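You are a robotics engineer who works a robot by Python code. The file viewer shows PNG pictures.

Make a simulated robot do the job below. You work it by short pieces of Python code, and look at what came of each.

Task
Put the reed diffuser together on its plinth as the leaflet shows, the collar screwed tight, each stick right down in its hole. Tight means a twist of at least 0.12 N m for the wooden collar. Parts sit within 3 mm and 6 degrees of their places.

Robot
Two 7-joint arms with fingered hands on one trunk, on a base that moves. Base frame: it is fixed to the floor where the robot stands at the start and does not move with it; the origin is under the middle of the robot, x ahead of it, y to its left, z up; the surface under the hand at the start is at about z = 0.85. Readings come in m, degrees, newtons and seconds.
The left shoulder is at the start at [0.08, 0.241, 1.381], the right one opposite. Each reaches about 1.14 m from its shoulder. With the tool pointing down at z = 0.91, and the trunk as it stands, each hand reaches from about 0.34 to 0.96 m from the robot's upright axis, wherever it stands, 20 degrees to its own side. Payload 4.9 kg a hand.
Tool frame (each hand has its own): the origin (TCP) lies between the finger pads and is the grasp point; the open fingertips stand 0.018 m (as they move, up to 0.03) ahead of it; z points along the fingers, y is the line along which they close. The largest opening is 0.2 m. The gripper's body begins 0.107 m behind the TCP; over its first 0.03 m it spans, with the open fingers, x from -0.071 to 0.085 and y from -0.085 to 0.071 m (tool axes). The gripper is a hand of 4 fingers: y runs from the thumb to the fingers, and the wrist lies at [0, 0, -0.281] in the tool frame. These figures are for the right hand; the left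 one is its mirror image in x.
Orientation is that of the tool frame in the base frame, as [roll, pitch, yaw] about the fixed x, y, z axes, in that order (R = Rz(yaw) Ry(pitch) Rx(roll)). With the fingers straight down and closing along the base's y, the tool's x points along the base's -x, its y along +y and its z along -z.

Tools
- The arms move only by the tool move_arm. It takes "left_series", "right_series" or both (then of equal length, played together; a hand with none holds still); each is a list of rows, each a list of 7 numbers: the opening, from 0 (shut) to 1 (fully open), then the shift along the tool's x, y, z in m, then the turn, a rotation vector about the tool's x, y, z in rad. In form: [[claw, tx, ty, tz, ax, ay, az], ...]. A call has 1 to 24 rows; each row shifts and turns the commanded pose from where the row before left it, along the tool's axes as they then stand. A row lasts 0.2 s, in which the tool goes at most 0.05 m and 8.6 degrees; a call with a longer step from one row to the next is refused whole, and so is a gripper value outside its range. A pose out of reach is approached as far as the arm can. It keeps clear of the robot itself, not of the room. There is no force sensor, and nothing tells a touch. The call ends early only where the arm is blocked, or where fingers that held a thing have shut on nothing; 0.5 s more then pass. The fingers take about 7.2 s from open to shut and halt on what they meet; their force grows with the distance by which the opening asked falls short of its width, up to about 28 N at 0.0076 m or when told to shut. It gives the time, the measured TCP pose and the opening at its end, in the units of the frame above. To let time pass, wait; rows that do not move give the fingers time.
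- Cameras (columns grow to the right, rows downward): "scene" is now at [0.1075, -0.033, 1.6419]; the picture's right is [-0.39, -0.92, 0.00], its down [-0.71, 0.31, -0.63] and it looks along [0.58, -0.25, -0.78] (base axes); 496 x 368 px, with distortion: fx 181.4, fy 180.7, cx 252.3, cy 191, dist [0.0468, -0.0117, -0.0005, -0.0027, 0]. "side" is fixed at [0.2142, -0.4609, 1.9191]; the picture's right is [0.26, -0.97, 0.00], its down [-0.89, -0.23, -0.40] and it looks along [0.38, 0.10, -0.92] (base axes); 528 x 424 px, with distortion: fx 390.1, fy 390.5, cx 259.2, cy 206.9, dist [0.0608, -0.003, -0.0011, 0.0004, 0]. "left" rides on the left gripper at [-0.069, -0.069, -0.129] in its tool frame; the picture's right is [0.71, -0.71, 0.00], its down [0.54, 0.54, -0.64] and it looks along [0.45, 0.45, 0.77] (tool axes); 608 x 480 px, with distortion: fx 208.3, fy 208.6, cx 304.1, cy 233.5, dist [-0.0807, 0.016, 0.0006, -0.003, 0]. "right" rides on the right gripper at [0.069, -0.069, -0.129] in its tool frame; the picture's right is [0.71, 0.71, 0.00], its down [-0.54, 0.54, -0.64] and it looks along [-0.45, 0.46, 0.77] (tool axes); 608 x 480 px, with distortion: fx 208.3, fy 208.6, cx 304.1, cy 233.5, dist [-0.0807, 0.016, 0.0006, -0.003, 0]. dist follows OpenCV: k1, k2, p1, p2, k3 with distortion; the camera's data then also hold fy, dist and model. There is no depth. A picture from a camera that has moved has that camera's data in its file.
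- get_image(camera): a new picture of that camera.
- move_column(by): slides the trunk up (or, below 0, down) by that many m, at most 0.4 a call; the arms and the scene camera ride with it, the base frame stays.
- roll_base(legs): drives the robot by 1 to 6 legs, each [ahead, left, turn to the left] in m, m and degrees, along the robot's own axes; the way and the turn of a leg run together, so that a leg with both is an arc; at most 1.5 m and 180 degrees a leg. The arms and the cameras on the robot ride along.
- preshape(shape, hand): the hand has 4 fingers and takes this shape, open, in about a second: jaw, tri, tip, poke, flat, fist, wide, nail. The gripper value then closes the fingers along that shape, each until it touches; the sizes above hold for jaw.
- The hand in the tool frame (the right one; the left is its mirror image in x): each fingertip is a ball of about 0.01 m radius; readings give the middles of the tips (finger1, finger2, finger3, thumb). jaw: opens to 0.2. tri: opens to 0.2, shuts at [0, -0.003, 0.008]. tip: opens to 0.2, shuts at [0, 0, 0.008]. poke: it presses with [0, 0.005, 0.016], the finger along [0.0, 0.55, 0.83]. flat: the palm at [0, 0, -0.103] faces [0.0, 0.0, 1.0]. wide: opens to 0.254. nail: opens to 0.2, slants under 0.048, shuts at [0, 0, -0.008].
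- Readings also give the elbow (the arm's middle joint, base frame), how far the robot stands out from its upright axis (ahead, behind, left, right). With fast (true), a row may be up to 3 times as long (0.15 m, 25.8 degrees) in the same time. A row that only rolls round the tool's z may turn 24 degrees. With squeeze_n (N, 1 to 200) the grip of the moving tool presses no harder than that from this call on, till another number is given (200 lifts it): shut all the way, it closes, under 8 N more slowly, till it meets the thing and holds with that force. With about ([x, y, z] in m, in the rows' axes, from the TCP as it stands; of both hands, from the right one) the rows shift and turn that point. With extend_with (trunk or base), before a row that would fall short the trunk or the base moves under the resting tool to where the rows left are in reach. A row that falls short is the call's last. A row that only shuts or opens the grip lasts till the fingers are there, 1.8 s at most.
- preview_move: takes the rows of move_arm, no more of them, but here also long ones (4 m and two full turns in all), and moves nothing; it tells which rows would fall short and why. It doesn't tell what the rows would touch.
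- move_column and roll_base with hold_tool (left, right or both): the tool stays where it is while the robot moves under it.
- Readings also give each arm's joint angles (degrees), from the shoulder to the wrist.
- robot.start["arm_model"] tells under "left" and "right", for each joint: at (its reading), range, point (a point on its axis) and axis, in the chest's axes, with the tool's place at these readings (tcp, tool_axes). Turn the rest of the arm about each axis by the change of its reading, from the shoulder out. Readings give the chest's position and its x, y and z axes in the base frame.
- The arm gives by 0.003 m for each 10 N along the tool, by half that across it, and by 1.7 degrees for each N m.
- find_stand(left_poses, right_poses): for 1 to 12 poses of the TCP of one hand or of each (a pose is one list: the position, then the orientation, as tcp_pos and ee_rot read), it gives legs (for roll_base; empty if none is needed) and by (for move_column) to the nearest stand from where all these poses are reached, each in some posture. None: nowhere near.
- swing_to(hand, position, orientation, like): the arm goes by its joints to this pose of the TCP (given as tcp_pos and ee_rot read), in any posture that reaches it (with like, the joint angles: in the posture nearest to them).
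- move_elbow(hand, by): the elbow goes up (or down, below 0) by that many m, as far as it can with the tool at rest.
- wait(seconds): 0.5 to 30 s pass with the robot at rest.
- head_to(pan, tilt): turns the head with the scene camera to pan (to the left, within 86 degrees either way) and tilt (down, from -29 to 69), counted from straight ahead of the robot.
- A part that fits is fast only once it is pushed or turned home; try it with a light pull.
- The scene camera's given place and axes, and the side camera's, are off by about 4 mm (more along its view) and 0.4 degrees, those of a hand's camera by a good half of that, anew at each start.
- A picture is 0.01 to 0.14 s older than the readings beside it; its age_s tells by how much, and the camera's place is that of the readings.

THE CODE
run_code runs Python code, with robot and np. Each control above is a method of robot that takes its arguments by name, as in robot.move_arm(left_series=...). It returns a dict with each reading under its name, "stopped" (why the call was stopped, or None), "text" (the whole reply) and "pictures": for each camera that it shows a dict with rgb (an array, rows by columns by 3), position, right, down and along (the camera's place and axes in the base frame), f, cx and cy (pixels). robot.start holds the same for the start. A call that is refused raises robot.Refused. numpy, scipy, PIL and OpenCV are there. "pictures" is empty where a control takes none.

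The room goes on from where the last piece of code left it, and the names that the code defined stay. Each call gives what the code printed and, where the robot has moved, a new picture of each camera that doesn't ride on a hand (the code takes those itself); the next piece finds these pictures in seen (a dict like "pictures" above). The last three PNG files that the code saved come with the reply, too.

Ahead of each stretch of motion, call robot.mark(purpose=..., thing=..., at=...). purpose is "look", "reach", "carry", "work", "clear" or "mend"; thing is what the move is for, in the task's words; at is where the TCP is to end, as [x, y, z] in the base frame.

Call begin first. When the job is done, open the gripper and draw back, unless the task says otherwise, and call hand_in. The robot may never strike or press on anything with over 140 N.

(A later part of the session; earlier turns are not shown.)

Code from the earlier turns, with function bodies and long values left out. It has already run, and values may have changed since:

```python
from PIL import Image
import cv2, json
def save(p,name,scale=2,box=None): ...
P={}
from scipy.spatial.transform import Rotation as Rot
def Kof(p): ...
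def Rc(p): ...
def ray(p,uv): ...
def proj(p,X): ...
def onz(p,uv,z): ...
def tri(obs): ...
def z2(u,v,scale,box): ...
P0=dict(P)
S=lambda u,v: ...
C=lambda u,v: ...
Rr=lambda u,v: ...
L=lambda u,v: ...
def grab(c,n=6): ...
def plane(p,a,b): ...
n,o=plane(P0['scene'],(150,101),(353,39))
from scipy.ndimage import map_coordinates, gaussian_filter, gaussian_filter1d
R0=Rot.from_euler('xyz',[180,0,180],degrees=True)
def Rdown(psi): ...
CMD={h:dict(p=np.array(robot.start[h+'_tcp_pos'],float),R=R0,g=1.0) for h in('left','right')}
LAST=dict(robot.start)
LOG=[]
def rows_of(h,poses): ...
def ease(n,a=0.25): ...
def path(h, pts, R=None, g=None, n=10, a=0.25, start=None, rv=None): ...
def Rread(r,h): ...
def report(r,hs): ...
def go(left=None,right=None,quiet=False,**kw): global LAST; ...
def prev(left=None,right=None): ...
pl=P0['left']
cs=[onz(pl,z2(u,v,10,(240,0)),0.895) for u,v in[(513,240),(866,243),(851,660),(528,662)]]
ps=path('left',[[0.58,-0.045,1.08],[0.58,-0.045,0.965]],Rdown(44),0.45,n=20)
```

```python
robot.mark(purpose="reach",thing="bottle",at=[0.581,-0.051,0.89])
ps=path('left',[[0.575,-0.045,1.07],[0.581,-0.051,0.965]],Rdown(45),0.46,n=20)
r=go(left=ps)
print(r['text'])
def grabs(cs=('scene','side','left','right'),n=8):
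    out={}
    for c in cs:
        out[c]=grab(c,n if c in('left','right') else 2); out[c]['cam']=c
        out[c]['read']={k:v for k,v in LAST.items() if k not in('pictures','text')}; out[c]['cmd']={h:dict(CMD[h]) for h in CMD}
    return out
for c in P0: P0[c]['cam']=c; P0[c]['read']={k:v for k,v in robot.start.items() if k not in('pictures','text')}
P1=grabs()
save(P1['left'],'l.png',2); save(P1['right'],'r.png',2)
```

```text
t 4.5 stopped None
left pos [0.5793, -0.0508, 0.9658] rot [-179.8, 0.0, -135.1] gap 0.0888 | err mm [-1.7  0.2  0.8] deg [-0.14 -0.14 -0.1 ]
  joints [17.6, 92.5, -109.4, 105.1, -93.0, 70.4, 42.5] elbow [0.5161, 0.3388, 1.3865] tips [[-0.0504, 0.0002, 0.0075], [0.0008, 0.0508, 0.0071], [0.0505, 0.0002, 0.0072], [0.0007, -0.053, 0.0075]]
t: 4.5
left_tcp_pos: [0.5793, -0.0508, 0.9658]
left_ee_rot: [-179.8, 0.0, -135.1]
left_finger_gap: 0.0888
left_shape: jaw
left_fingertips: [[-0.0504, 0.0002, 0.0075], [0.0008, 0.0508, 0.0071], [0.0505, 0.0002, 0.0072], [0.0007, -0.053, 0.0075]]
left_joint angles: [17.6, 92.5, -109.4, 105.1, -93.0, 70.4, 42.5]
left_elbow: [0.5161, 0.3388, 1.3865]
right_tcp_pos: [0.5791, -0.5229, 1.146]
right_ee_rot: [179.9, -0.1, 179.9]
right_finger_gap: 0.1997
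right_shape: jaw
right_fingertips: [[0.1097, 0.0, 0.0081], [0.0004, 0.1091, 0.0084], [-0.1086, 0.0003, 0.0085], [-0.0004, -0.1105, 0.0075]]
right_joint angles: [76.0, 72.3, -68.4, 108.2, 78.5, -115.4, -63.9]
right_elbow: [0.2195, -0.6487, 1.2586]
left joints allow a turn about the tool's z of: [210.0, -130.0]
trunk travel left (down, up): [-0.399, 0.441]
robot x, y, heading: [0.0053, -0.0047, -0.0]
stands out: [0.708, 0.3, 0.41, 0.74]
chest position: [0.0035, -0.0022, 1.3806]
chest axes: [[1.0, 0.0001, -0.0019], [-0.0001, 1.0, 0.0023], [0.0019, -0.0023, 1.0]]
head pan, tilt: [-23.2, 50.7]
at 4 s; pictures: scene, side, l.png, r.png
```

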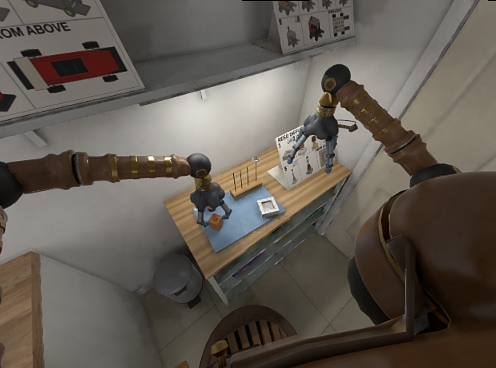

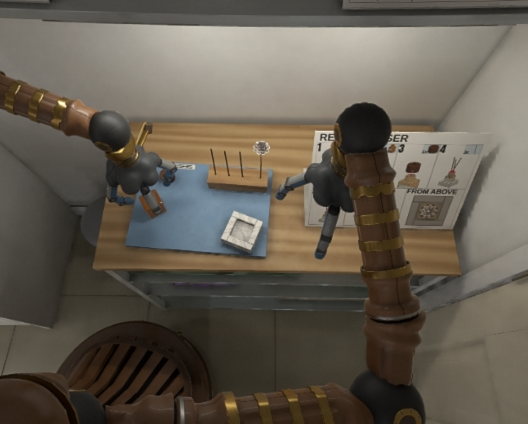

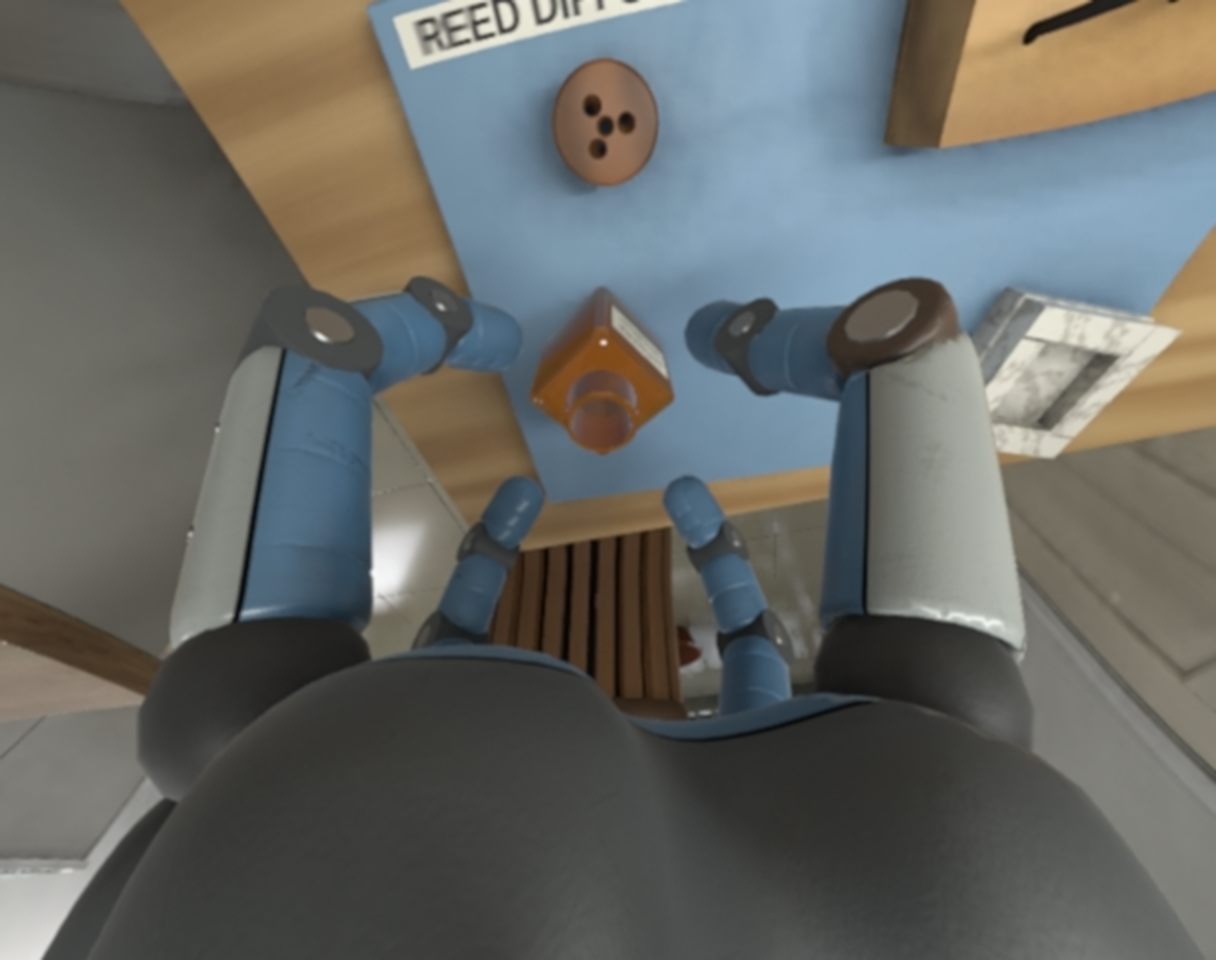

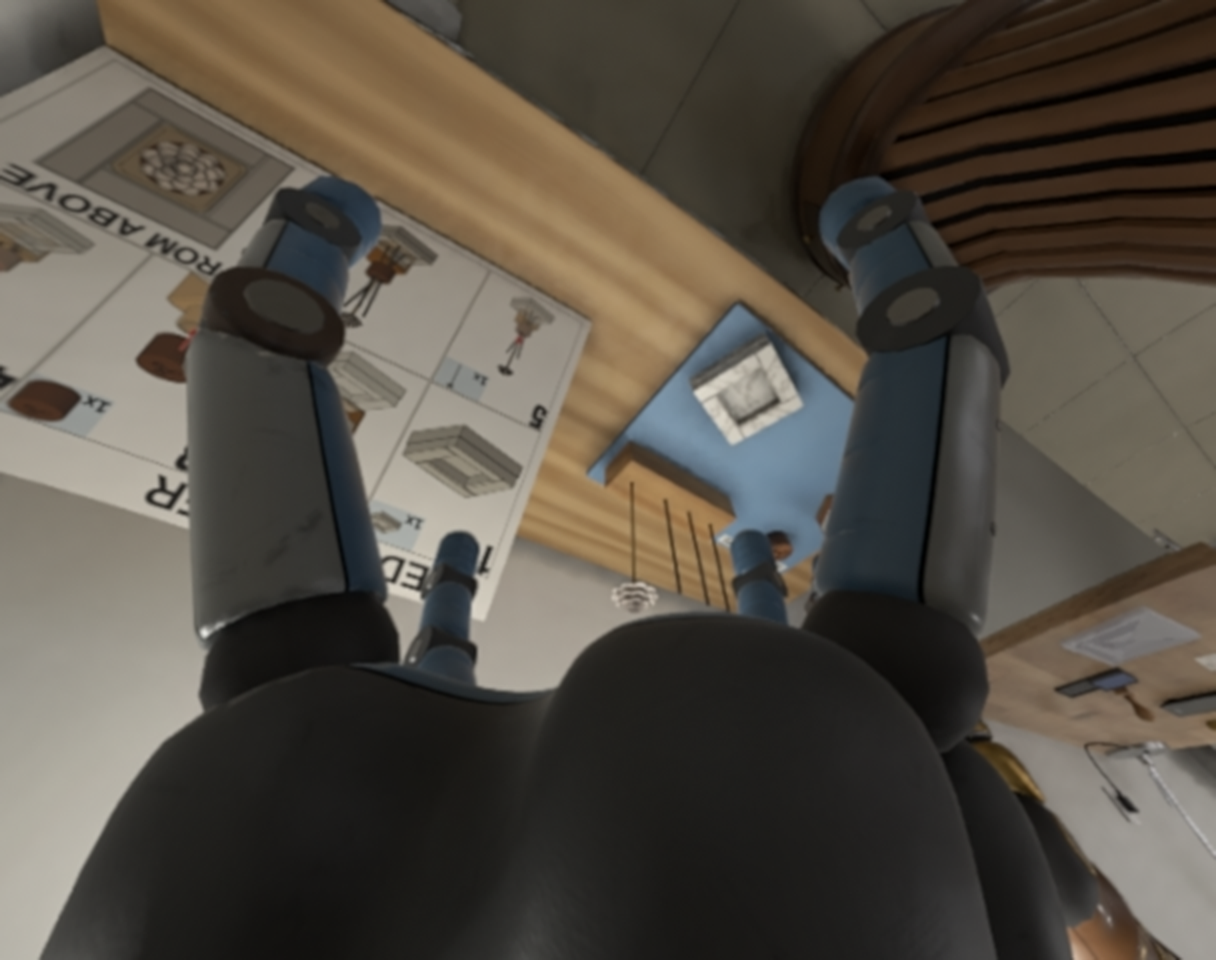

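```python
TL=np.array([0.7902,-0.4503,1.1004]);BL=np.array([0.6421,-0.488,0.8297]);
BL=onz(P0['right'],z2(592,320,2,(0,0)),0.846); BR=onz(P0['right'],z2(107,45,2,(0,0)),0.846); print(BL,BR)
def rect(p,O,U,V,w,h,key='avg'):
    u,v=np.meshgrid((np.arange(w)+.5)/w,(np.arange(h)+.5)/h)
    X=O+u.reshape(-1,1)*U+v.reshape(-1,1)*V
    uv=proj(p,X).reshape(h,w,2).astype(np.float32)
    return cv2.remap(p[key].astype(np.float32),uv[...,0],uv[...,1],cv2.INTER_CUBIC)
def sharp(a,s=1.0,k=1.0): return a+k*(a-gaussian_filter(a,(s,s,0)))
pr=grab('right',24); pr['sh']=sharp(pr['avg'],1.0,1.5)
a=rect(pr,TL,BR-BL,BL-TL,1400,1000,'sh'); Image.fromarray(np.clip(a*1.5,0,255).astype(np.uint8)).save('a.png')
a=rect(P0['side'],TL,BR-BL,BL-TL,1400,1000); Image.fromarray(np.clip(a*1.4,0,255).astype(np.uint8)).save('b.png')
save(P1['left'],'l.png',6,(210,15,400,240))
```

```text
[ 0.6357 -0.4918  0.846 ] [ 0.7359 -0.9036  0.846 ]
at 4 s; pictures: a.png, b.png, l.png
```

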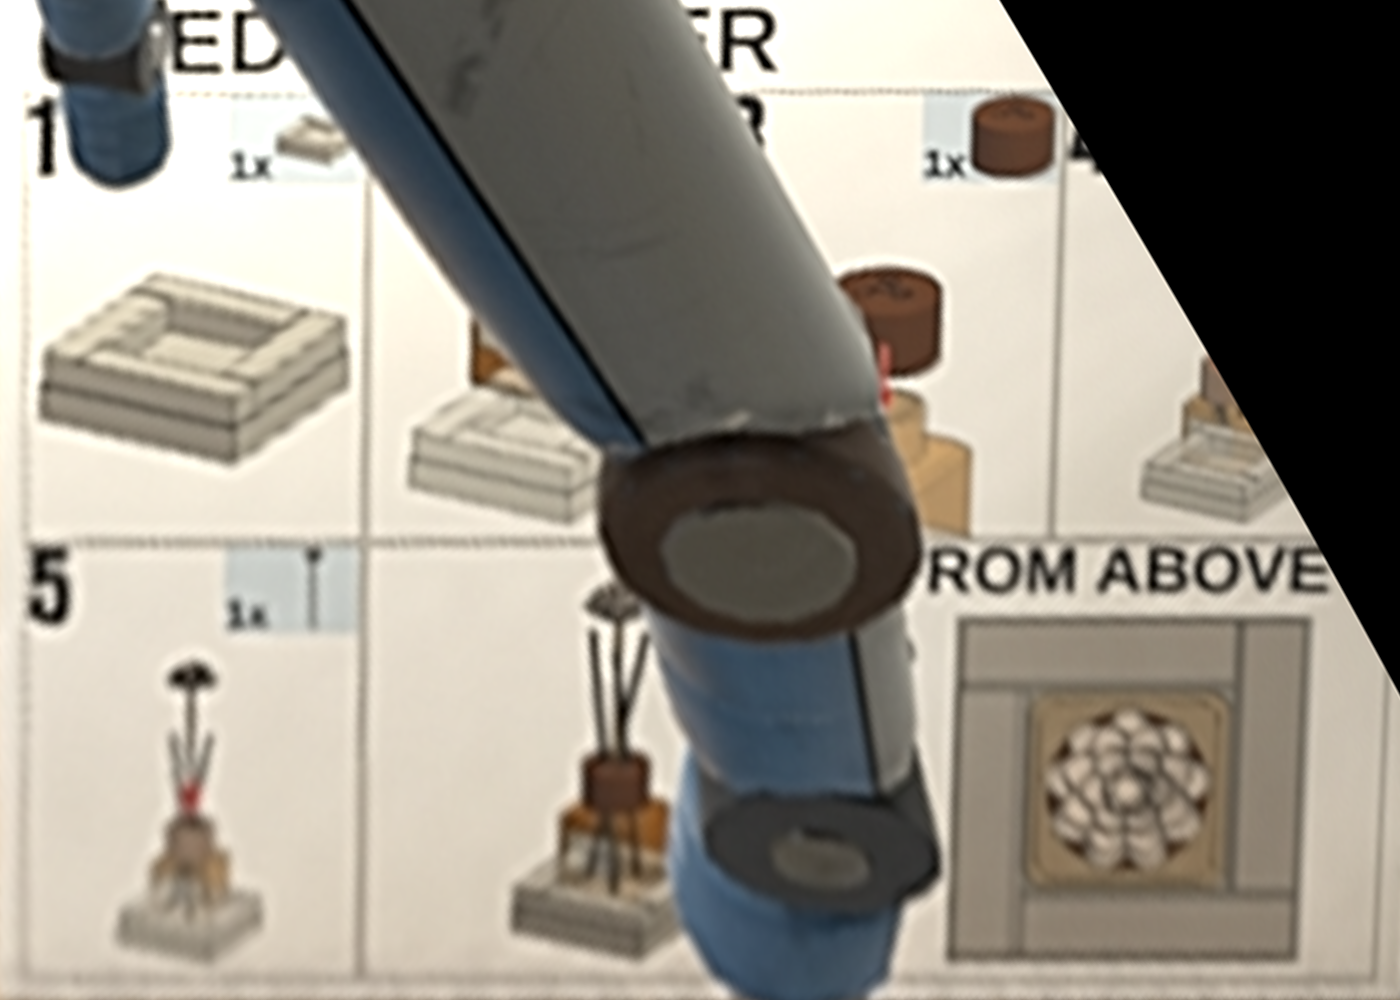

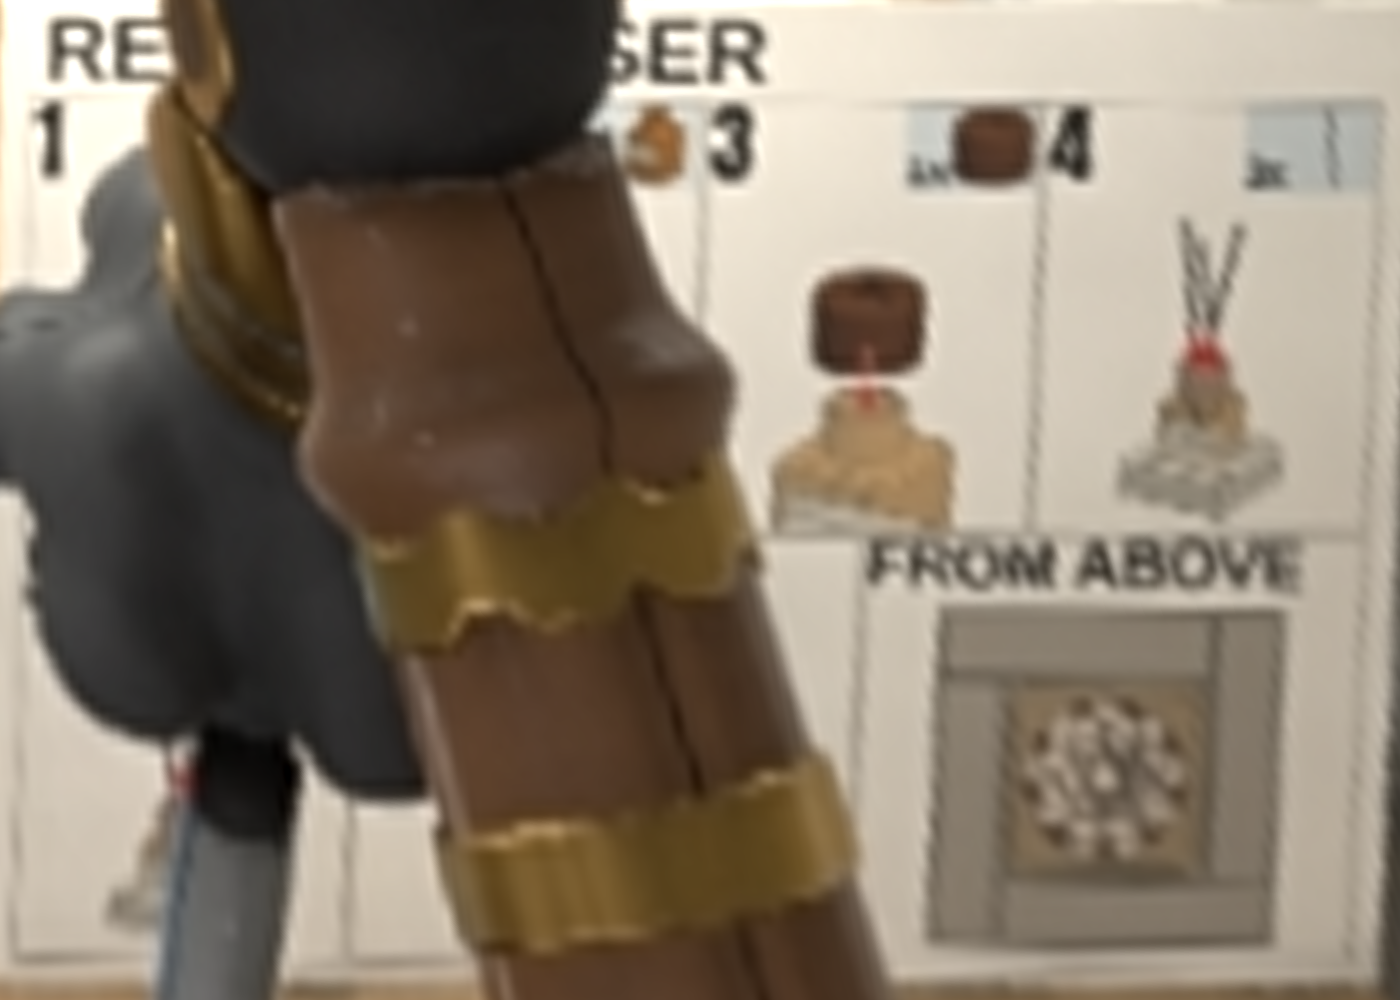

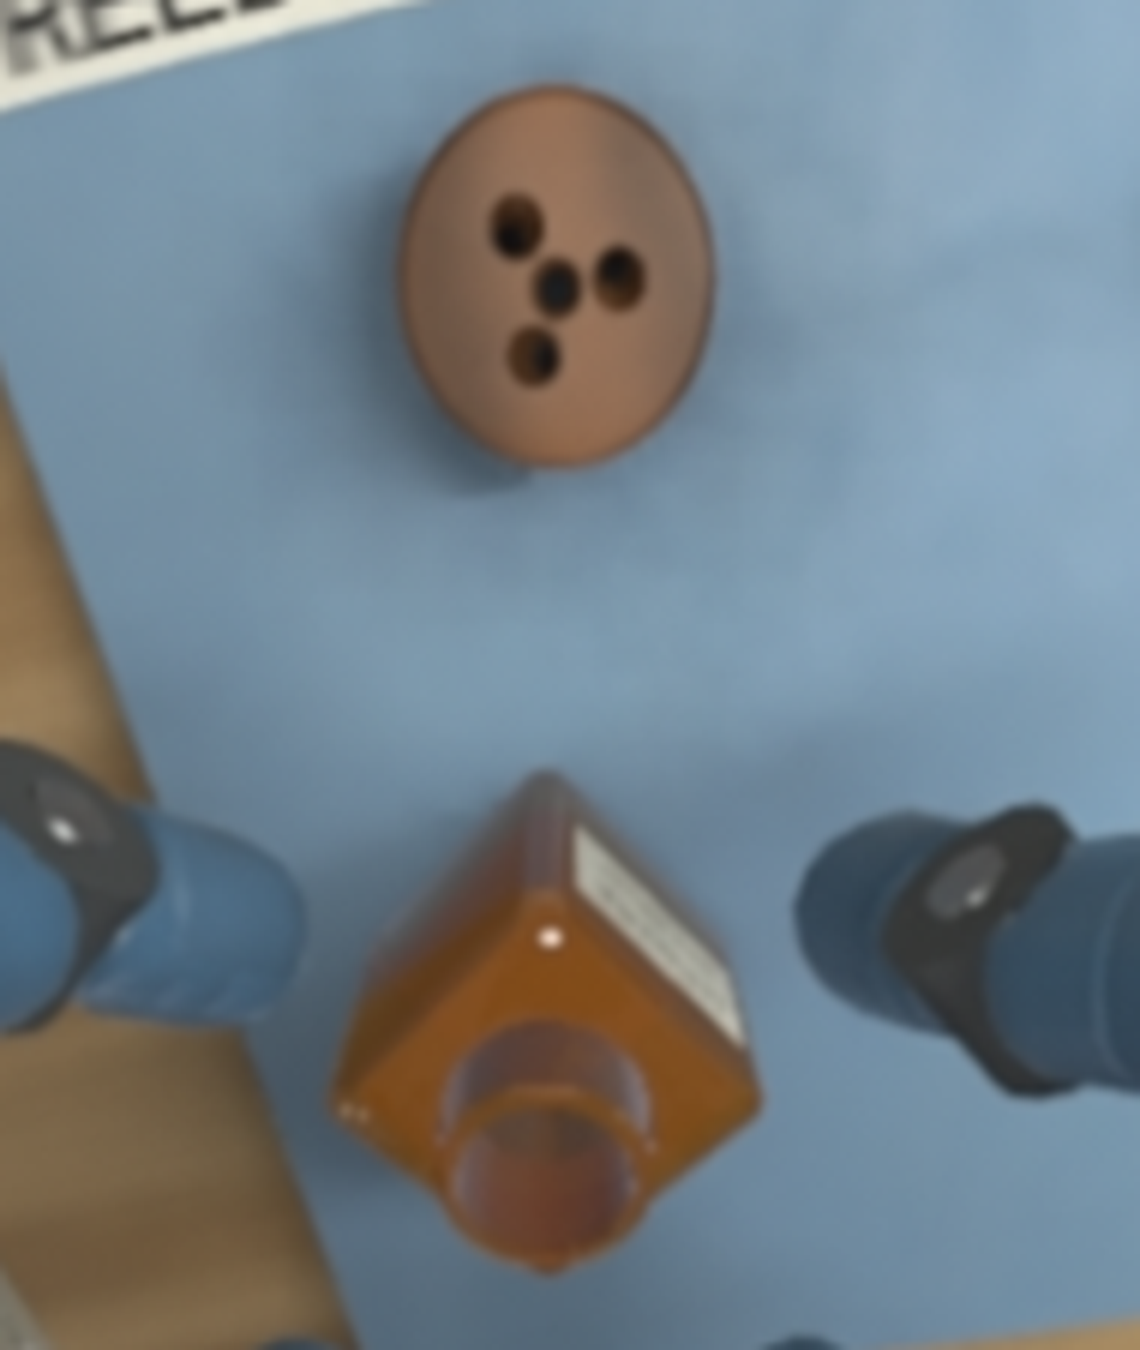

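```python
PAR={};SIG={};PRI={}
def par(n,v,s):
    PAR[n]=np.array(v,float).ravel(); PRI[n]=PAR[n].copy(); SIG[n]=np.broadcast_to(np.array(s,float),PAR[n].shape).copy()
d2r=np.pi/180
for c,(a,b) in dict(side=(.004,.4),scene=(.004,.4),left=(.002,.22),right=(.002,.22)).items(): par('m_'+c,np.zeros(6),[a,a,a*1.5,b*d2r,b*d2r,b*d2r])
VIEWS={}
def addview(n,p,s=(0.0003,0.06)):
    p['name']=n; VIEWS[n]=p; p['Rc']=Rc(p)
    if p['cam']!='side': par('v_'+n,np.zeros(6),[s[0]]*3+[s[1]*d2r]*3)
def rod(v): return cv2.Rodrigues(np.array(v,float))[0]
def pose(p,Q=None):
    Q=Q or PAR; m=Q['m_'+p['cam']]; v=Q.get('v_'+p.get('name',''),0*m); m=m+v
    R=p['Rc'] if 'Rc' in p else Rc(p)
    return np.array(p['position'])+R.T@m[:3], rod(m[3:]).T@R
def pj(p,X,Q=None):
    o,R=pose(p,Q); Xc=(np.atleast_2d(X)-o)@R.T; x=Xc[:,0]/Xc[:,2];y=Xc[:,1]/Xc[:,2]
    k1,k2,p1,p2,k3=p['dist']; r2=x*x+y*y; f=1+k1*r2+k2*r2*r2
    return np.stack([p['f']*(x*f+2*p1*x*y+p2*(r2+2*x*x))+p['cx'],p['fy']*(y*f+p1*(r2+2*y*y)+2*p2*x*y)+p['cy']],1)
def cor(p):
    o,R=pose(p); q=dict(p); q.update(position=o,right=R[0],down=R[1],along=R[2]); return q
def rect_edge(cx,cy,z,yaw,hx,hy,k,t):
    c,s=np.cos(yaw),np.sin(yaw); cs=np.array([[hx,-hy],[hx,hy],[-hx,hy],[-hx,-hy]])
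    q=cs[k]*(1-t[:,None])+cs[(k+1)%4]*t[:,None]; n=np.array([[1,0],[0,1],[-1,0],[0,-1]][k])
    X=np.stack([cx+c*q[:,0]-s*q[:,1],cy+s*q[:,0]+c*q[:,1],z+0*t],1); return X
def circ(cx,cy,z,r,t): return np.stack([cx+r*np.cos(t),cy+r*np.sin(t),z+0*t],1)
OBS={}
def measure(key,view,fn,t,w,sign,win=3,thr=4,kind='edge',sig=0.25,box=None):
    # fn(Q,t)->points; curve runs counter-clockwise seen from above; sign=-1: signal falls outward
    p=VIEWS[view]; t=np.array(t,float); X=fn(PAR,t); uv=pj(p,X); tg=pj(p,fn(PAR,t+1e-4))-uv; tg/=np.linalg.norm(tg,axis=1)[:,None]
    n=np.stack([-tg[:,1],tg[:,0]],1); img=p['avg']@np.array(w,float); H,W=img.shape
    o,R=pose(p); front=((X-o)@R[2])>0.02
    s=np.arange(-win-1,win+1.01,.1); keep=[];ms=[]
    prof=0
    for a in(-.7,0,.7):
        pts=uv[:,None,:]+s[None,:,None]*n[:,None,:]+a*tg[:,None,:]; prof=prof+map_coordinates(img,[pts[...,1],pts[...,0]],order=3,mode='nearest')/3
    g=gaussian_filter1d(prof,4,axis=1,order=1,mode='nearest')*10*sign if kind=='edge' else -gaussian_filter1d(prof-prof.mean(1,keepdims=True),7,axis=1,order=2,mode='nearest')*100*sign
    for i in range(len(t)):
        if not(front[i] and 3<uv[i,0]<W-4 and 3<uv[i,1]<H-4): continue
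        if box is not None and not box(uv[i]): continue
        gi=g[i,10:-10]; j=int(np.argmax(gi))
        if gi[j]<thr or j in(0,len(gi)-1): continue
        keep.append(i); ms.append(uv[i]+s[j+10]*n[i])
    if len(keep)>=2: OBS[(key,view)]=dict(view=view,fn=fn,t=t[keep],m=np.array(ms),n=n[keep],sig=sig)
    else: OBS.pop((key,view),None)
def point(key,view,fn,uv,sig=0.5):
    OBS[(key,view)]=dict(view=view,fn=lambda Q,t:np.array([fn(Q)]*2),t=np.zeros(2),m=np.array([uv,uv],float),n=np.eye(2),sig=sig)
def ores(o,Q): return ((pj(VIEWS[o['view']],o['fn'](Q,o['t']),Q)-o['m'])*o['n']).sum(1)
class Spy(dict):
    def __getitem__(s,k): s.used.add(k); return dict.__getitem__(s,k)
    def get(s,k,d=None): s.used.add(k); return dict.get(s,k,d)
SD={}
def solve(names=None,keys=None,it=8,verbose=False):
    names=list(names or PAR); idx={};k=0
    for n in names: idx[n]=slice(k,k+len(PAR[n])); k+=len(PAR[n])
    obs=[]
    for kk,o in OBS.items():
        if keys and not keys(kk): continue
        sp=Spy(PAR); sp.used=set(); ores(o,sp); u=[n for n in names if n in sp.used]
        if u: obs.append((kk,o,u))
    for _ in range(it):
        A=np.zeros((k,k));b=np.zeros(k)
        for n in names:
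            i=np.arange(k)[idx[n]]; A[i,i]+=1/SIG[n]**2; b[i]-=(PAR[n]-PRI[n])/SIG[n]**2
        for kk,o,u in obs:
            r=ores(o,PAR); cols=[];J=[]
            for n in u:
                for j in range(len(PAR[n])):
                    old=PAR[n][j]; PAR[n][j]+=1e-6; J.append((ores(o,PAR)-r)/1e-6); PAR[n][j]=old; cols.append(idx[n].start+j)
            J=np.array(J).T; sc=o['sig']*(4 if _<2 else 1.5); w=1/o['sig']**2/(1+(r/sc)**2)*min(1,6/len(r))
            A[np.ix_(cols,cols)]+=J.T@(J*w[:,None]); b[cols]-=J.T@(w*r)
        dx=np.linalg.solve(A,b)
        for n in names: PAR[n]+=dx[idx[n]]
    sd=np.sqrt(np.diag(np.linalg.inv(A)))
    for n in names: SD[n]=sd[idx[n]]
    if verbose:
        for kk,o,u in obs:
            r=ores(o,PAR); print(kk,len(r),'med %.2f mad %.2f'%(np.median(r),np.median(abs(r))))
def show(*ns):
    for n in ns: print(n,PAR[n],'+-',SD.get(n))
def overlay(view,name,scale,box=None,extra=(),obs=True,gain=1.0,sh=0):
    p=VIEWS[view] if isinstance(view,str) else view; H,W=p['rgb'].shape[:2]; box=box or(0,0,W,H); box=tuple(int(b) for b in box)
    a=sharp(p['avg'],1.0,sh) if sh else p['avg']
    im=np.array(Image.fromarray(np.clip(a*gain+.5,0,255).astype(np.uint8)).crop(box).resize((int((box[2]-box[0])*scale),int((box[3]-box[1])*scale)),Image.LANCZOS))
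    f=lambda uv:tuple(int(np.clip(x,-1e6,1e6)) for x in np.round(((np.array(uv)-box[:2]+.5)*scale-.5)*16))
    if obs:
        for (k,v),o in OBS.items():
            if v!=p.get('name'): continue
            for m in o['m']: cv2.circle(im,f(m),32,(255,0,0),-1,cv2.LINE_AA,4)
            for m in pj(p,o['fn'](PAR,o['t'])): cv2.circle(im,f(m),16,(0,255,0),-1,cv2.LINE_AA,4)
    for X in extra:
        uv=pj(p,X)
        if len(uv)==1: cv2.circle(im,f(uv[0]),48,(255,255,0),1,cv2.LINE_AA,4)
        for i in range(len(uv)-1): cv2.line(im,f(uv[i]),f(uv[i+1]),(255,255,0),1,cv2.LINE_AA,4)
    if name: Image.fromarray(im).save(name)
    return im
for c in P0: addview(c+'0',P0[c])
addview('left1',P1['left'])
par('mat',[0.62,-0.175,0.849,13.8*d2r-0.06,0.142,0.198],[.05,.05,.004,.2,.05,.05])
par('pl',[0.566,-0.316,0.876,-7.5*d2r,0.046,0.028],[.05,.05,.02,.2,.02,.02])
par('col',[0.685,-0.049,0.878,0.02],[.05,.05,.02,.02])
fmat=lambda k:(lambda Q,t:rect_edge(*Q['mat'],k,t))
fpl=lambda k,n='pl':(lambda Q,t:rect_edge(*Q[n][:2],Q['pl'][2],Q[n][3],Q['pl'][4],Q['pl'][4],k,t))
fpi=lambda k,n='pl':(lambda Q,t:rect_edge(*Q[n][:2],Q['pl'][2],Q[n][3],Q['pl'][5],Q['pl'][5],k,t))
z0=np.zeros(1)
L1=lambda u,v:(P1['left'],z2(u,v,2,(0,0)))
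init={('mat',2):[S(128,682),C(255,1000),L(676,243)],('mat',3):[S(829,735),C(741,708),Rr(740,303)],('mat',0):[S(862,297),Rr(589,472)],('mat',1):[S(223,251),C(86,695),L(418,43),L1(368,6)],
 ('pl',1):[S(672,505),C(541,630),Rr(733,445),L1(1050,303)],('pl',0):[S(815,560),C(655,606),Rr(692,387),L1(1181,331)],('pl',3):[S(757,702),C(700,705),Rr(771,344),L1(1052,458)],('pl',2):[S(606,645),C(575,735),Rr(805,404)]}
for (n,k),l in init.items():
    f=(fmat if n=='mat' else fpl)(k)
    for p,uv in l: point(('init',n,k),p['name'],(lambda Q,f=f:f(Q,z0)[0]),uv,0.8)
point(('init','col'),'left1',lambda Q:Q['col'][:3],z2(557,287,6,(210,15))); point(('init','col'),'side0',lambda Q:Q['col'][:3],z2(331,349,9,(130,135)))
solve(verbose=True); show('mat','pl','col','m_side','m_scene','m_left','m_right')
```

```text
(('init', 'mat', 2), 'side0') 2 med -0.14 mad 0.18
(('init', 'mat', 2), 'scene0') 2 med 0.08 mad 0.36
(('init', 'mat', 2), 'left0') 2 med -0.04 mad 0.26
(('init', 'mat', 3), 'side0') 2 med -0.11 mad 0.11
(('init', 'mat', 3), 'scene0') 2 med 0.00 mad 0.09
(('init', 'mat', 3), 'right0') 2 med -0.21 mad 0.21
(('init', 'mat', 0), 'side0') 2 med -0.06 mad 0.10
(('init', 'mat', 0), 'right0') 2 med 0.53 mad 0.70
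(('init', 'mat', 1), 'side0') 2 med 0.09 mad 0.09
(('init', 'mat', 1), 'scene0') 2 med -0.33 mad 0.33
(('init', 'mat', 1), 'left0') 2 med 0.13 mad 0.24
(('init', 'mat', 1), 'left1') 2 med 0.27 mad 0.40
(('init', 'pl', 1), 'side0') 2 med 0.11 mad 0.18
(('init', 'pl', 1), 'scene0') 2 med 0.22 mad 0.22
(('init', 'pl', 1), 'right0') 2 med -0.51 mad 0.51
(('init', 'pl', 1), 'left1') 2 med -0.47 mad 0.72
(('init', 'pl', 0), 'side0') 2 med 0.45 mad 0.45
(('init', 'pl', 0), 'scene0') 2 med 0.17 mad 0.17
(('init', 'pl', 0), 'right0') 2 med 1.37 mad 1.37
(('init', 'pl', 0), 'left1') 2 med 0.31 mad 0.44
(('init', 'pl', 3), 'side0') 2 med -0.14 mad 0.21
(('init', 'pl', 3), 'scene0') 2 med -0.23 mad 0.23
(('init', 'pl', 3), 'right0') 2 med 0.09 mad 0.74
(('init', 'pl', 3), 'left1') 2 med -0.30 mad 0.30
(('init', 'pl', 2), 'side0') 2 med -0.19 mad 0.40
(('init', 'pl', 2), 'scene0') 2 med -0.05 mad 0.52
(('init', 'pl', 2), 'right0') 2 med 0.09 mad 0.39
(('init', 'col'), 'left1') 2 med -0.00 mad 0.01
(('init', 'col'), 'side0') 2 med 0.01 mad 0.03
mat [ 0.6174 -0.1775  0.8522  0.1788  0.1405  0.1996] +- [0.0016 0.0015 0.0027 0.0041 0.0008 0.001 ]
pl [ 0.5636 -0.3192  0.8856 -0.1405  0.045   0.028 ] +- [0.0017 0.0017 0.0022 0.0077 0.0004 0.02  ]
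col [ 0.6783 -0.0513  0.8851  0.02  ] +- [0.0015 0.0014 0.0043 0.02  ]
m_side [ 0.0001  0.0004 -0.0004 -0.0024 -0.0003  0.0005] +- [0.0035 0.0035 0.0048 0.0034 0.0032 0.0043]
m_scene [ 0.001  -0.0021 -0.0026  0.0057  0.0024  0.0004] +- [0.0035 0.0035 0.0049 0.0041 0.004  0.0056]
m_left [ 0.0017 -0.0004  0.0065 -0.0031  0.0016 -0.0004] +- [0.0015 0.0016 0.0019 0.0032 0.0031 0.003 ]
m_right [ 0.0006  0.001  -0.0009 -0.002   0.0006  0.0001] +- [0.0017 0.0017 0.0026 0.0034 0.0032 0.0036]
at 4 s; pictures: none, as the robot has not moved
```

```python
for c in('side','scene','left','right'): par('i_'+c,np.zeros(5),[0.003,0.001,1.0,1.0,0.003])
def pj(p,X,Q=None):
    Q=Q or PAR
    o,R=pose(p,Q); Xc=(np.atleast_2d(X)-o)@R.T; x=Xc[:,0]/Xc[:,2];y=Xc[:,1]/Xc[:,2]; I=Q['i_'+p['cam']]
    k1,k2,p1,p2,k3=p['dist']; r2=x*x+y*y; f=1+(k1+I[4])*r2+k2*r2*r2
    return np.stack([p['f']*(1+I[0]+I[1])*(x*f+2*p1*x*y+p2*(r2+2*x*x))+p['cx']+I[2],p['fy']*(1+I[0]-I[1])*(y*f+p1*(r2+2*y*y)+2*p2*x*y)+p['cy']+I[3]],1)
def cor(p):
    o,R=pose(p); q=dict(p); I=PAR['i_'+p['cam']]; d=np.array(p['dist'],float); d[0]+=I[4]
    q.update(position=o,right=R[0],down=R[1],along=R[2],f=p['f']*(1+I[0]+I[1]),fy=p['fy']*(1+I[0]-I[1]),cx=p['cx']+I[2],cy=p['cy']+I[3],dist=d); return q
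T=np.linspace(.03,.97,30); T2=np.linspace(.12,.88,10)
def inpolys(polys):
    polys=[np.array(q,np.float32)/2 for q in polys]
    return lambda uv: all(cv2.pointPolygonTest(q,(float(uv[0]),float(uv[1])),True)<-4 for q in polys)
MASK={}
MASK['right0']=inpolys([[(820,180),(980,180),(1020,700),(815,620),(850,380)],[(728,528),(780,528),(790,620),(728,620)]])
MASK['left1']=inpolys([[(250,290),(420,275),(522,320),(520,375),(380,400),(370,660),(140,700)],[(685,300),(950,275),(1030,640),(820,640),(835,405),(690,390)],[(545,475),(500,475),(410,650),(490,650),(545,510)],[(660,475),(710,475),(800,700),(720,700),(660,510)]])
def facing(view,fn):
    X=fn(PAR,np.array([.5,.51])); t=X[1]-X[0]; n=np.array([t[1],-t[0],0]); o,_=pose(VIEWS[view]); return (o-X[0])@n>0
def meas_mat(v,win=3,ks=range(4)):
    for k in ks: measure(('mat',k),v,fmat(k),T,[0,0,1],-1,win,8,box=MASK.get(v))
def meas_pl(v,win=2.5,n='pl',ks=range(4),inner=True):
    for k in ks:
        measure(('plo',k),v,fpl(k,n),T2,[1,0,0],-1,win,8,box=MASK.get(v))
        if inner and not facing(v,fpi(k,n)): measure(('pli',k),v,fpi(k,n),T2,[1,0,0],1,win,8,box=MASK.get(v))
for v in VIEWS: meas_mat(v); meas_pl(v)
fcol=lambda Q,t:circ(*Q['col'],t)
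PAR['col'][3]=0.021
measure(('col',),'left1',fcol,np.linspace(0,2*np.pi,30,endpoint=False),[0,0,1],1,4)
for k in list(OBS):
    if k[0][0]=='init' and k[0][1]!='col': del OBS[k]
solve(verbose=True); show('mat','pl','col','m_side','m_scene','m_left','m_right','i_left','i_right','i_side','i_scene')
overlay('left1','l.png',2);overlay('right0','r.png',6,(280,135,440,300));overlay('side0','s.png',7,(115,145,285,265));
```

```text
(('init', 'col'), 'left1') 2 med 0.09 mad 0.27
(('init', 'col'), 'side0') 2 med 0.04 mad 0.06
(('mat', 0), 'scene0') 28 med -0.15 mad 0.79
(('mat', 1), 'scene0') 30 med 0.00 mad 0.02
(('mat', 2), 'scene0') 29 med 0.03 mad 0.11
(('mat', 3), 'scene0') 24 med 0.03 mad 0.15
(('plo', 0), 'scene0') 10 med 0.03 mad 0.04
(('pli', 0), 'scene0') 10 med -0.08 mad 0.08
(('plo', 1), 'scene0') 10 med -0.15 mad 0.15
(('plo', 2), 'scene0') 10 med -0.04 mad 0.05
(('plo', 3), 'scene0') 10 med 0.06 mad 0.07
(('pli', 3), 'scene0') 10 med -0.16 mad 0.16
(('mat', 0), 'side0') 28 med -0.88 mad 0.88
(('mat', 1), 'side0') 30 med 0.06 mad 0.07
(('mat', 2), 'side0') 28 med 0.03 mad 0.10
(('mat', 3), 'side0') 27 med -0.02 mad 0.11
(('plo', 0), 'side0') 10 med 0.08 mad 0.08
(('pli', 0), 'side0') 10 med -0.14 mad 0.14
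(('plo', 1), 'side0') 10 med 0.05 mad 0.06
(('pli', 1), 'side0') 10 med -0.40 mad 0.40
(('plo', 2), 'side0') 10 med -0.07 mad 0.07
(('plo', 3), 'side0') 10 med -0.10 mad 0.10
(('mat', 0), 'left0') 2 med 0.05 mad 0.05
(('mat', 1), 'left0') 30 med 0.01 mad 0.09
(('mat', 2), 'left0') 17 med 0.03 mad 0.05
(('mat', 0), 'right0') 7 med 0.57 mad 1.77
(('mat', 1), 'right0') 6 med 0.03 mad 0.04
(('mat', 2), 'right0') 11 med -0.03 mad 0.06
(('mat', 3), 'right0') 30 med -0.00 mad 0.04
(('plo', 0), 'right0') 10 med 0.04 mad 0.05
(('pli', 0), 'right0') 10 med -0.31 mad 0.31
(('plo', 1), 'right0') 10 med -0.13 mad 0.13
(('pli', 1), 'right0') 10 med 0.31 mad 0.31
(('plo', 2), 'right0') 10 med -0.12 mad 0.14
(('pli', 2), 'right0') 10 med -0.16 mad 0.50
(('plo', 3), 'right0') 10 med 0.11 mad 0.11
(('mat', 1), 'left1') 20 med -0.04 mad 0.07
(('mat', 2), 'left1') 12 med -0.02 mad 0.05
(('plo', 0), 'left1') 10 med 0.08 mad 0.15
(('plo', 1), 'left1') 6 med 0.07 mad 0.07
(('plo', 2), 'left1') 5 med -0.13 mad 0.13
(('pli', 2), 'left1') 9 med 1.06 mad 1.06
(('plo', 3), 'left1') 9 med -0.07 mad 0.09
(('pli', 3), 'left1') 9 med 1.82 mad 1.82
(('col',), 'left1') 30 med 0.01 mad 0.07
mat [ 0.615  -0.1789  0.8573  0.1773  0.1379  0.1997] +- [0.0012 0.0012 0.0019 0.0025 0.0004 0.0006]
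pl [ 0.5638 -0.3188  0.888  -0.1286  0.0452  0.027 ] +- [0.0013 0.0013 0.0018 0.0036 0.0002 0.0002]
col [ 0.6786 -0.0519  0.8838  0.0211] +- [0.0011 0.0011 0.0036 0.0003]
m_side [ 0.0029 -0.0009 -0.0003 -0.003  -0.0026 -0.0017] +- [0.0032 0.0033 0.004  0.0035 0.0033 0.0027]
m_scene [-0.0001 -0.0023 -0.0035  0.004   0.0021 -0.0006] +- [0.0033 0.0033 0.0034 0.0049 0.0047 0.0031]
m_left [ 0.0012 -0.0008  0.0061 -0.0004  0.0022  0.0018] +- [0.0012 0.0014 0.0017 0.0026 0.0024 0.002 ]
m_right [ 0.0009  0.0002  0.0018 -0.0019  0.0009  0.0018] +- [0.0017 0.0016 0.0022 0.003  0.0031 0.0028]
i_left [ 0.0015  0.0001 -1.1102 -0.713  -0.001 ] +- [0.0026 0.0008 0.6542 0.7247 0.0014]
i_right [ 0.0007 -0.     -0.7186 -0.3334  0.0013] +- [0.0027 0.0009 0.7513 0.7556 0.0029]
i_side [-0.0003 -0.0006 -0.3798 -0.2446 -0.0005] +- [0.0027 0.0009 0.9343 0.9397 0.003 ]
i_scene [-0.0008 -0.0001 -0.4123  0.6092 -0.0001] +- [0.0028 0.0009 0.8085 0.801  0.003 ]
at 4 s; pictures: l.png, r.png, s.png
```

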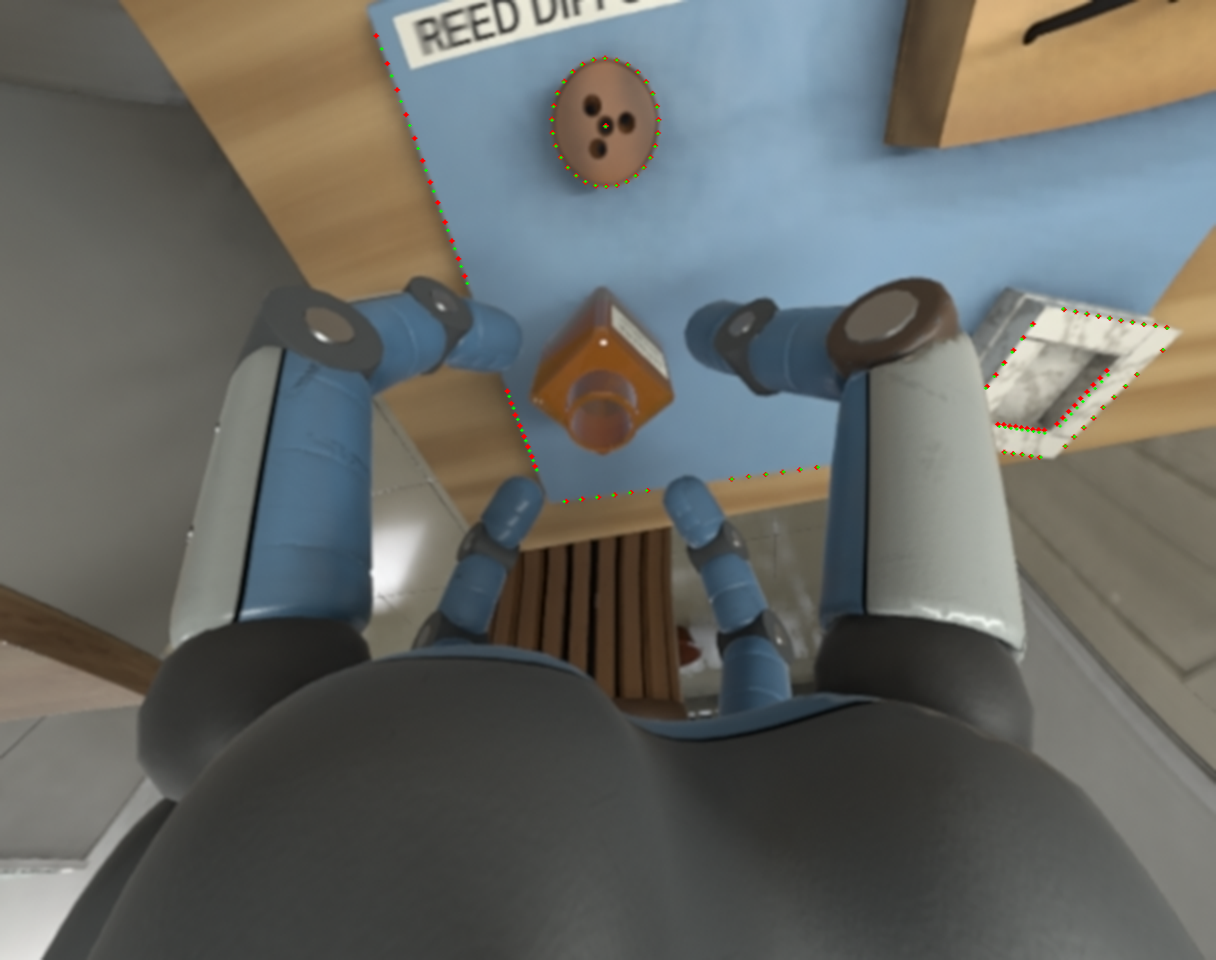

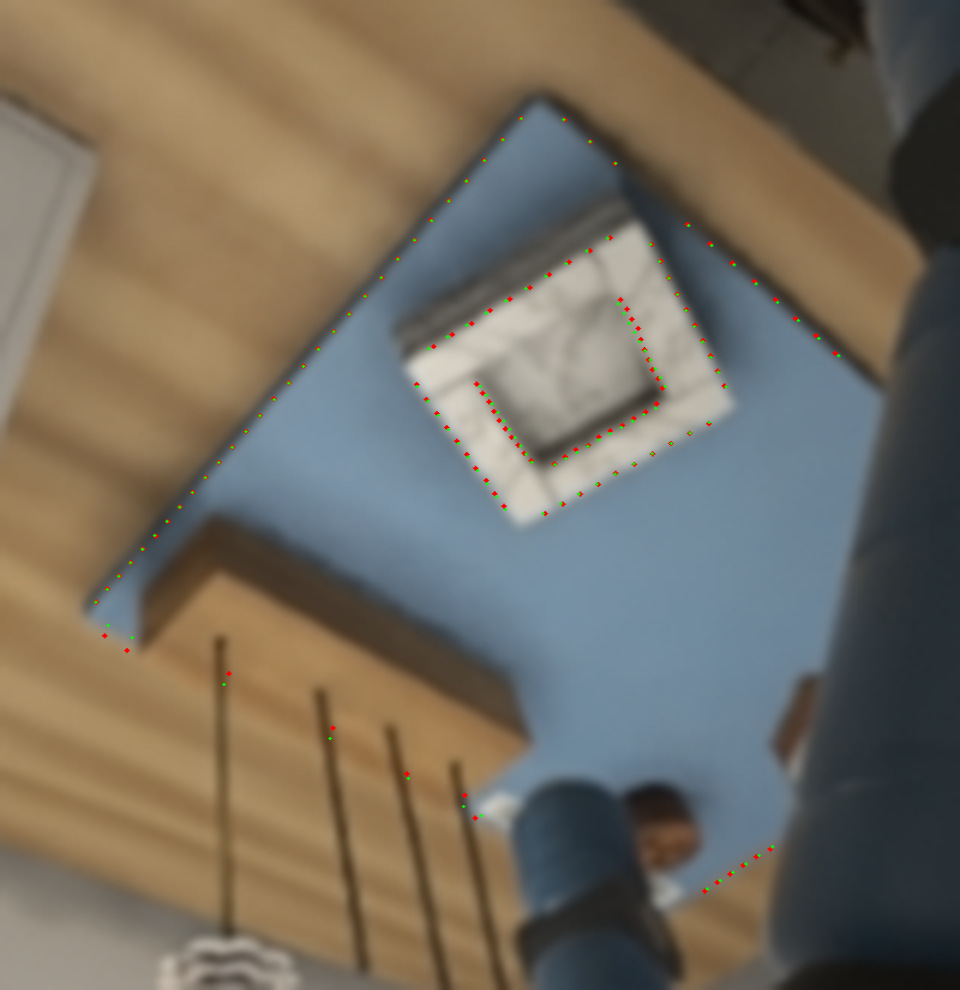

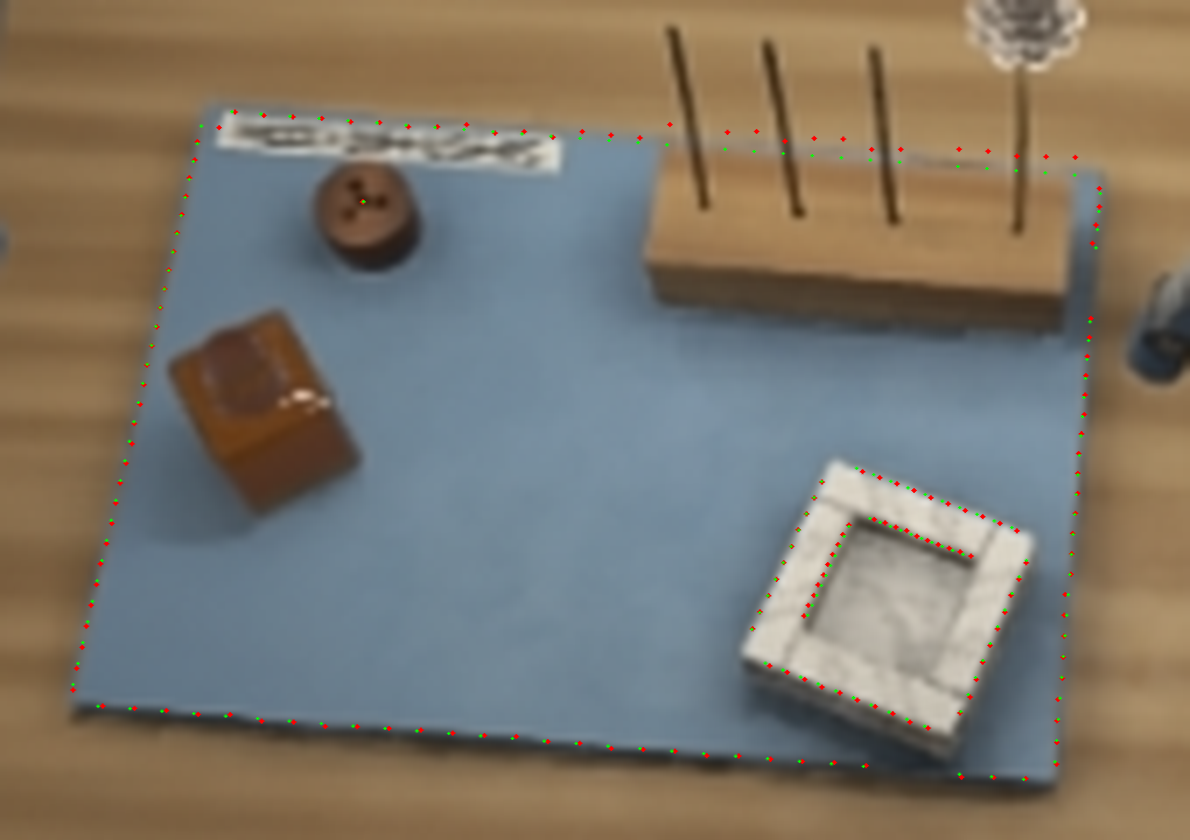

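```python
def toolpose(p,h=None):
    h=h or p['cam']; r=p['read']; return np.array(r[h+'_tcp_pos']),Rread(r,h)
def sil(p,c,r,t,Q=None):
    o,R=pose(p,Q); d=c-o; D=np.linalg.norm(d); d=d/D; a=np.cross(R[1],d); a/=np.linalg.norm(a); b=np.cross(a,d)
    rr=r*np.sqrt(1-r*r/D/D); return c-d*r*r/D+rr*(np.cos(t)[:,None]*a+np.sin(t)[:,None]*b)
tt=np.linspace(0,2*np.pi,41)
def tipsil(p,h=None):
    h=h or p['cam']; o,R=toolpose(p,h); return [sil(p,o+R.apply(x),0.01,tt) for x in p['read'][h+'_fingertips']]
for v in('left0','left1','right0'):
    p=VIEWS[v]; o,R=toolpose(p); print(v,R.inv().apply(p['position']-o),R.inv().apply(p['Rc']).round(4).tolist())
overlay('left1','a.png',7,(215,135,395,290),tipsil(VIEWS['left1']),False)
overlay('left0','b.png',3.5,(110,70,490,300),tipsil(VIEWS['left0']),False)
overlay('right0','c.png',3.5,(110,70,490,300),tipsil(VIEWS['right0']),False);
```

```text
left0 [-0.0699 -0.0677 -0.1299] [[0.7069, -0.7073, -0.0005], [0.5423, 0.5424, -0.6417], [0.4541, 0.4533, 0.767]]
left1 [-0.0707 -0.0702 -0.1295] [[0.7071, -0.7071, 0.0027], [0.5438, 0.5413, -0.6413], [0.452, 0.4549, 0.7673]]
right0 [ 0.0683 -0.0693 -0.1298] [[0.7082, 0.7061, -0.0006], [-0.5401, 0.5412, -0.6445], [-0.4548, 0.4567, 0.7646]]
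at 4 s; pictures: a.png, b.png, c.png
```

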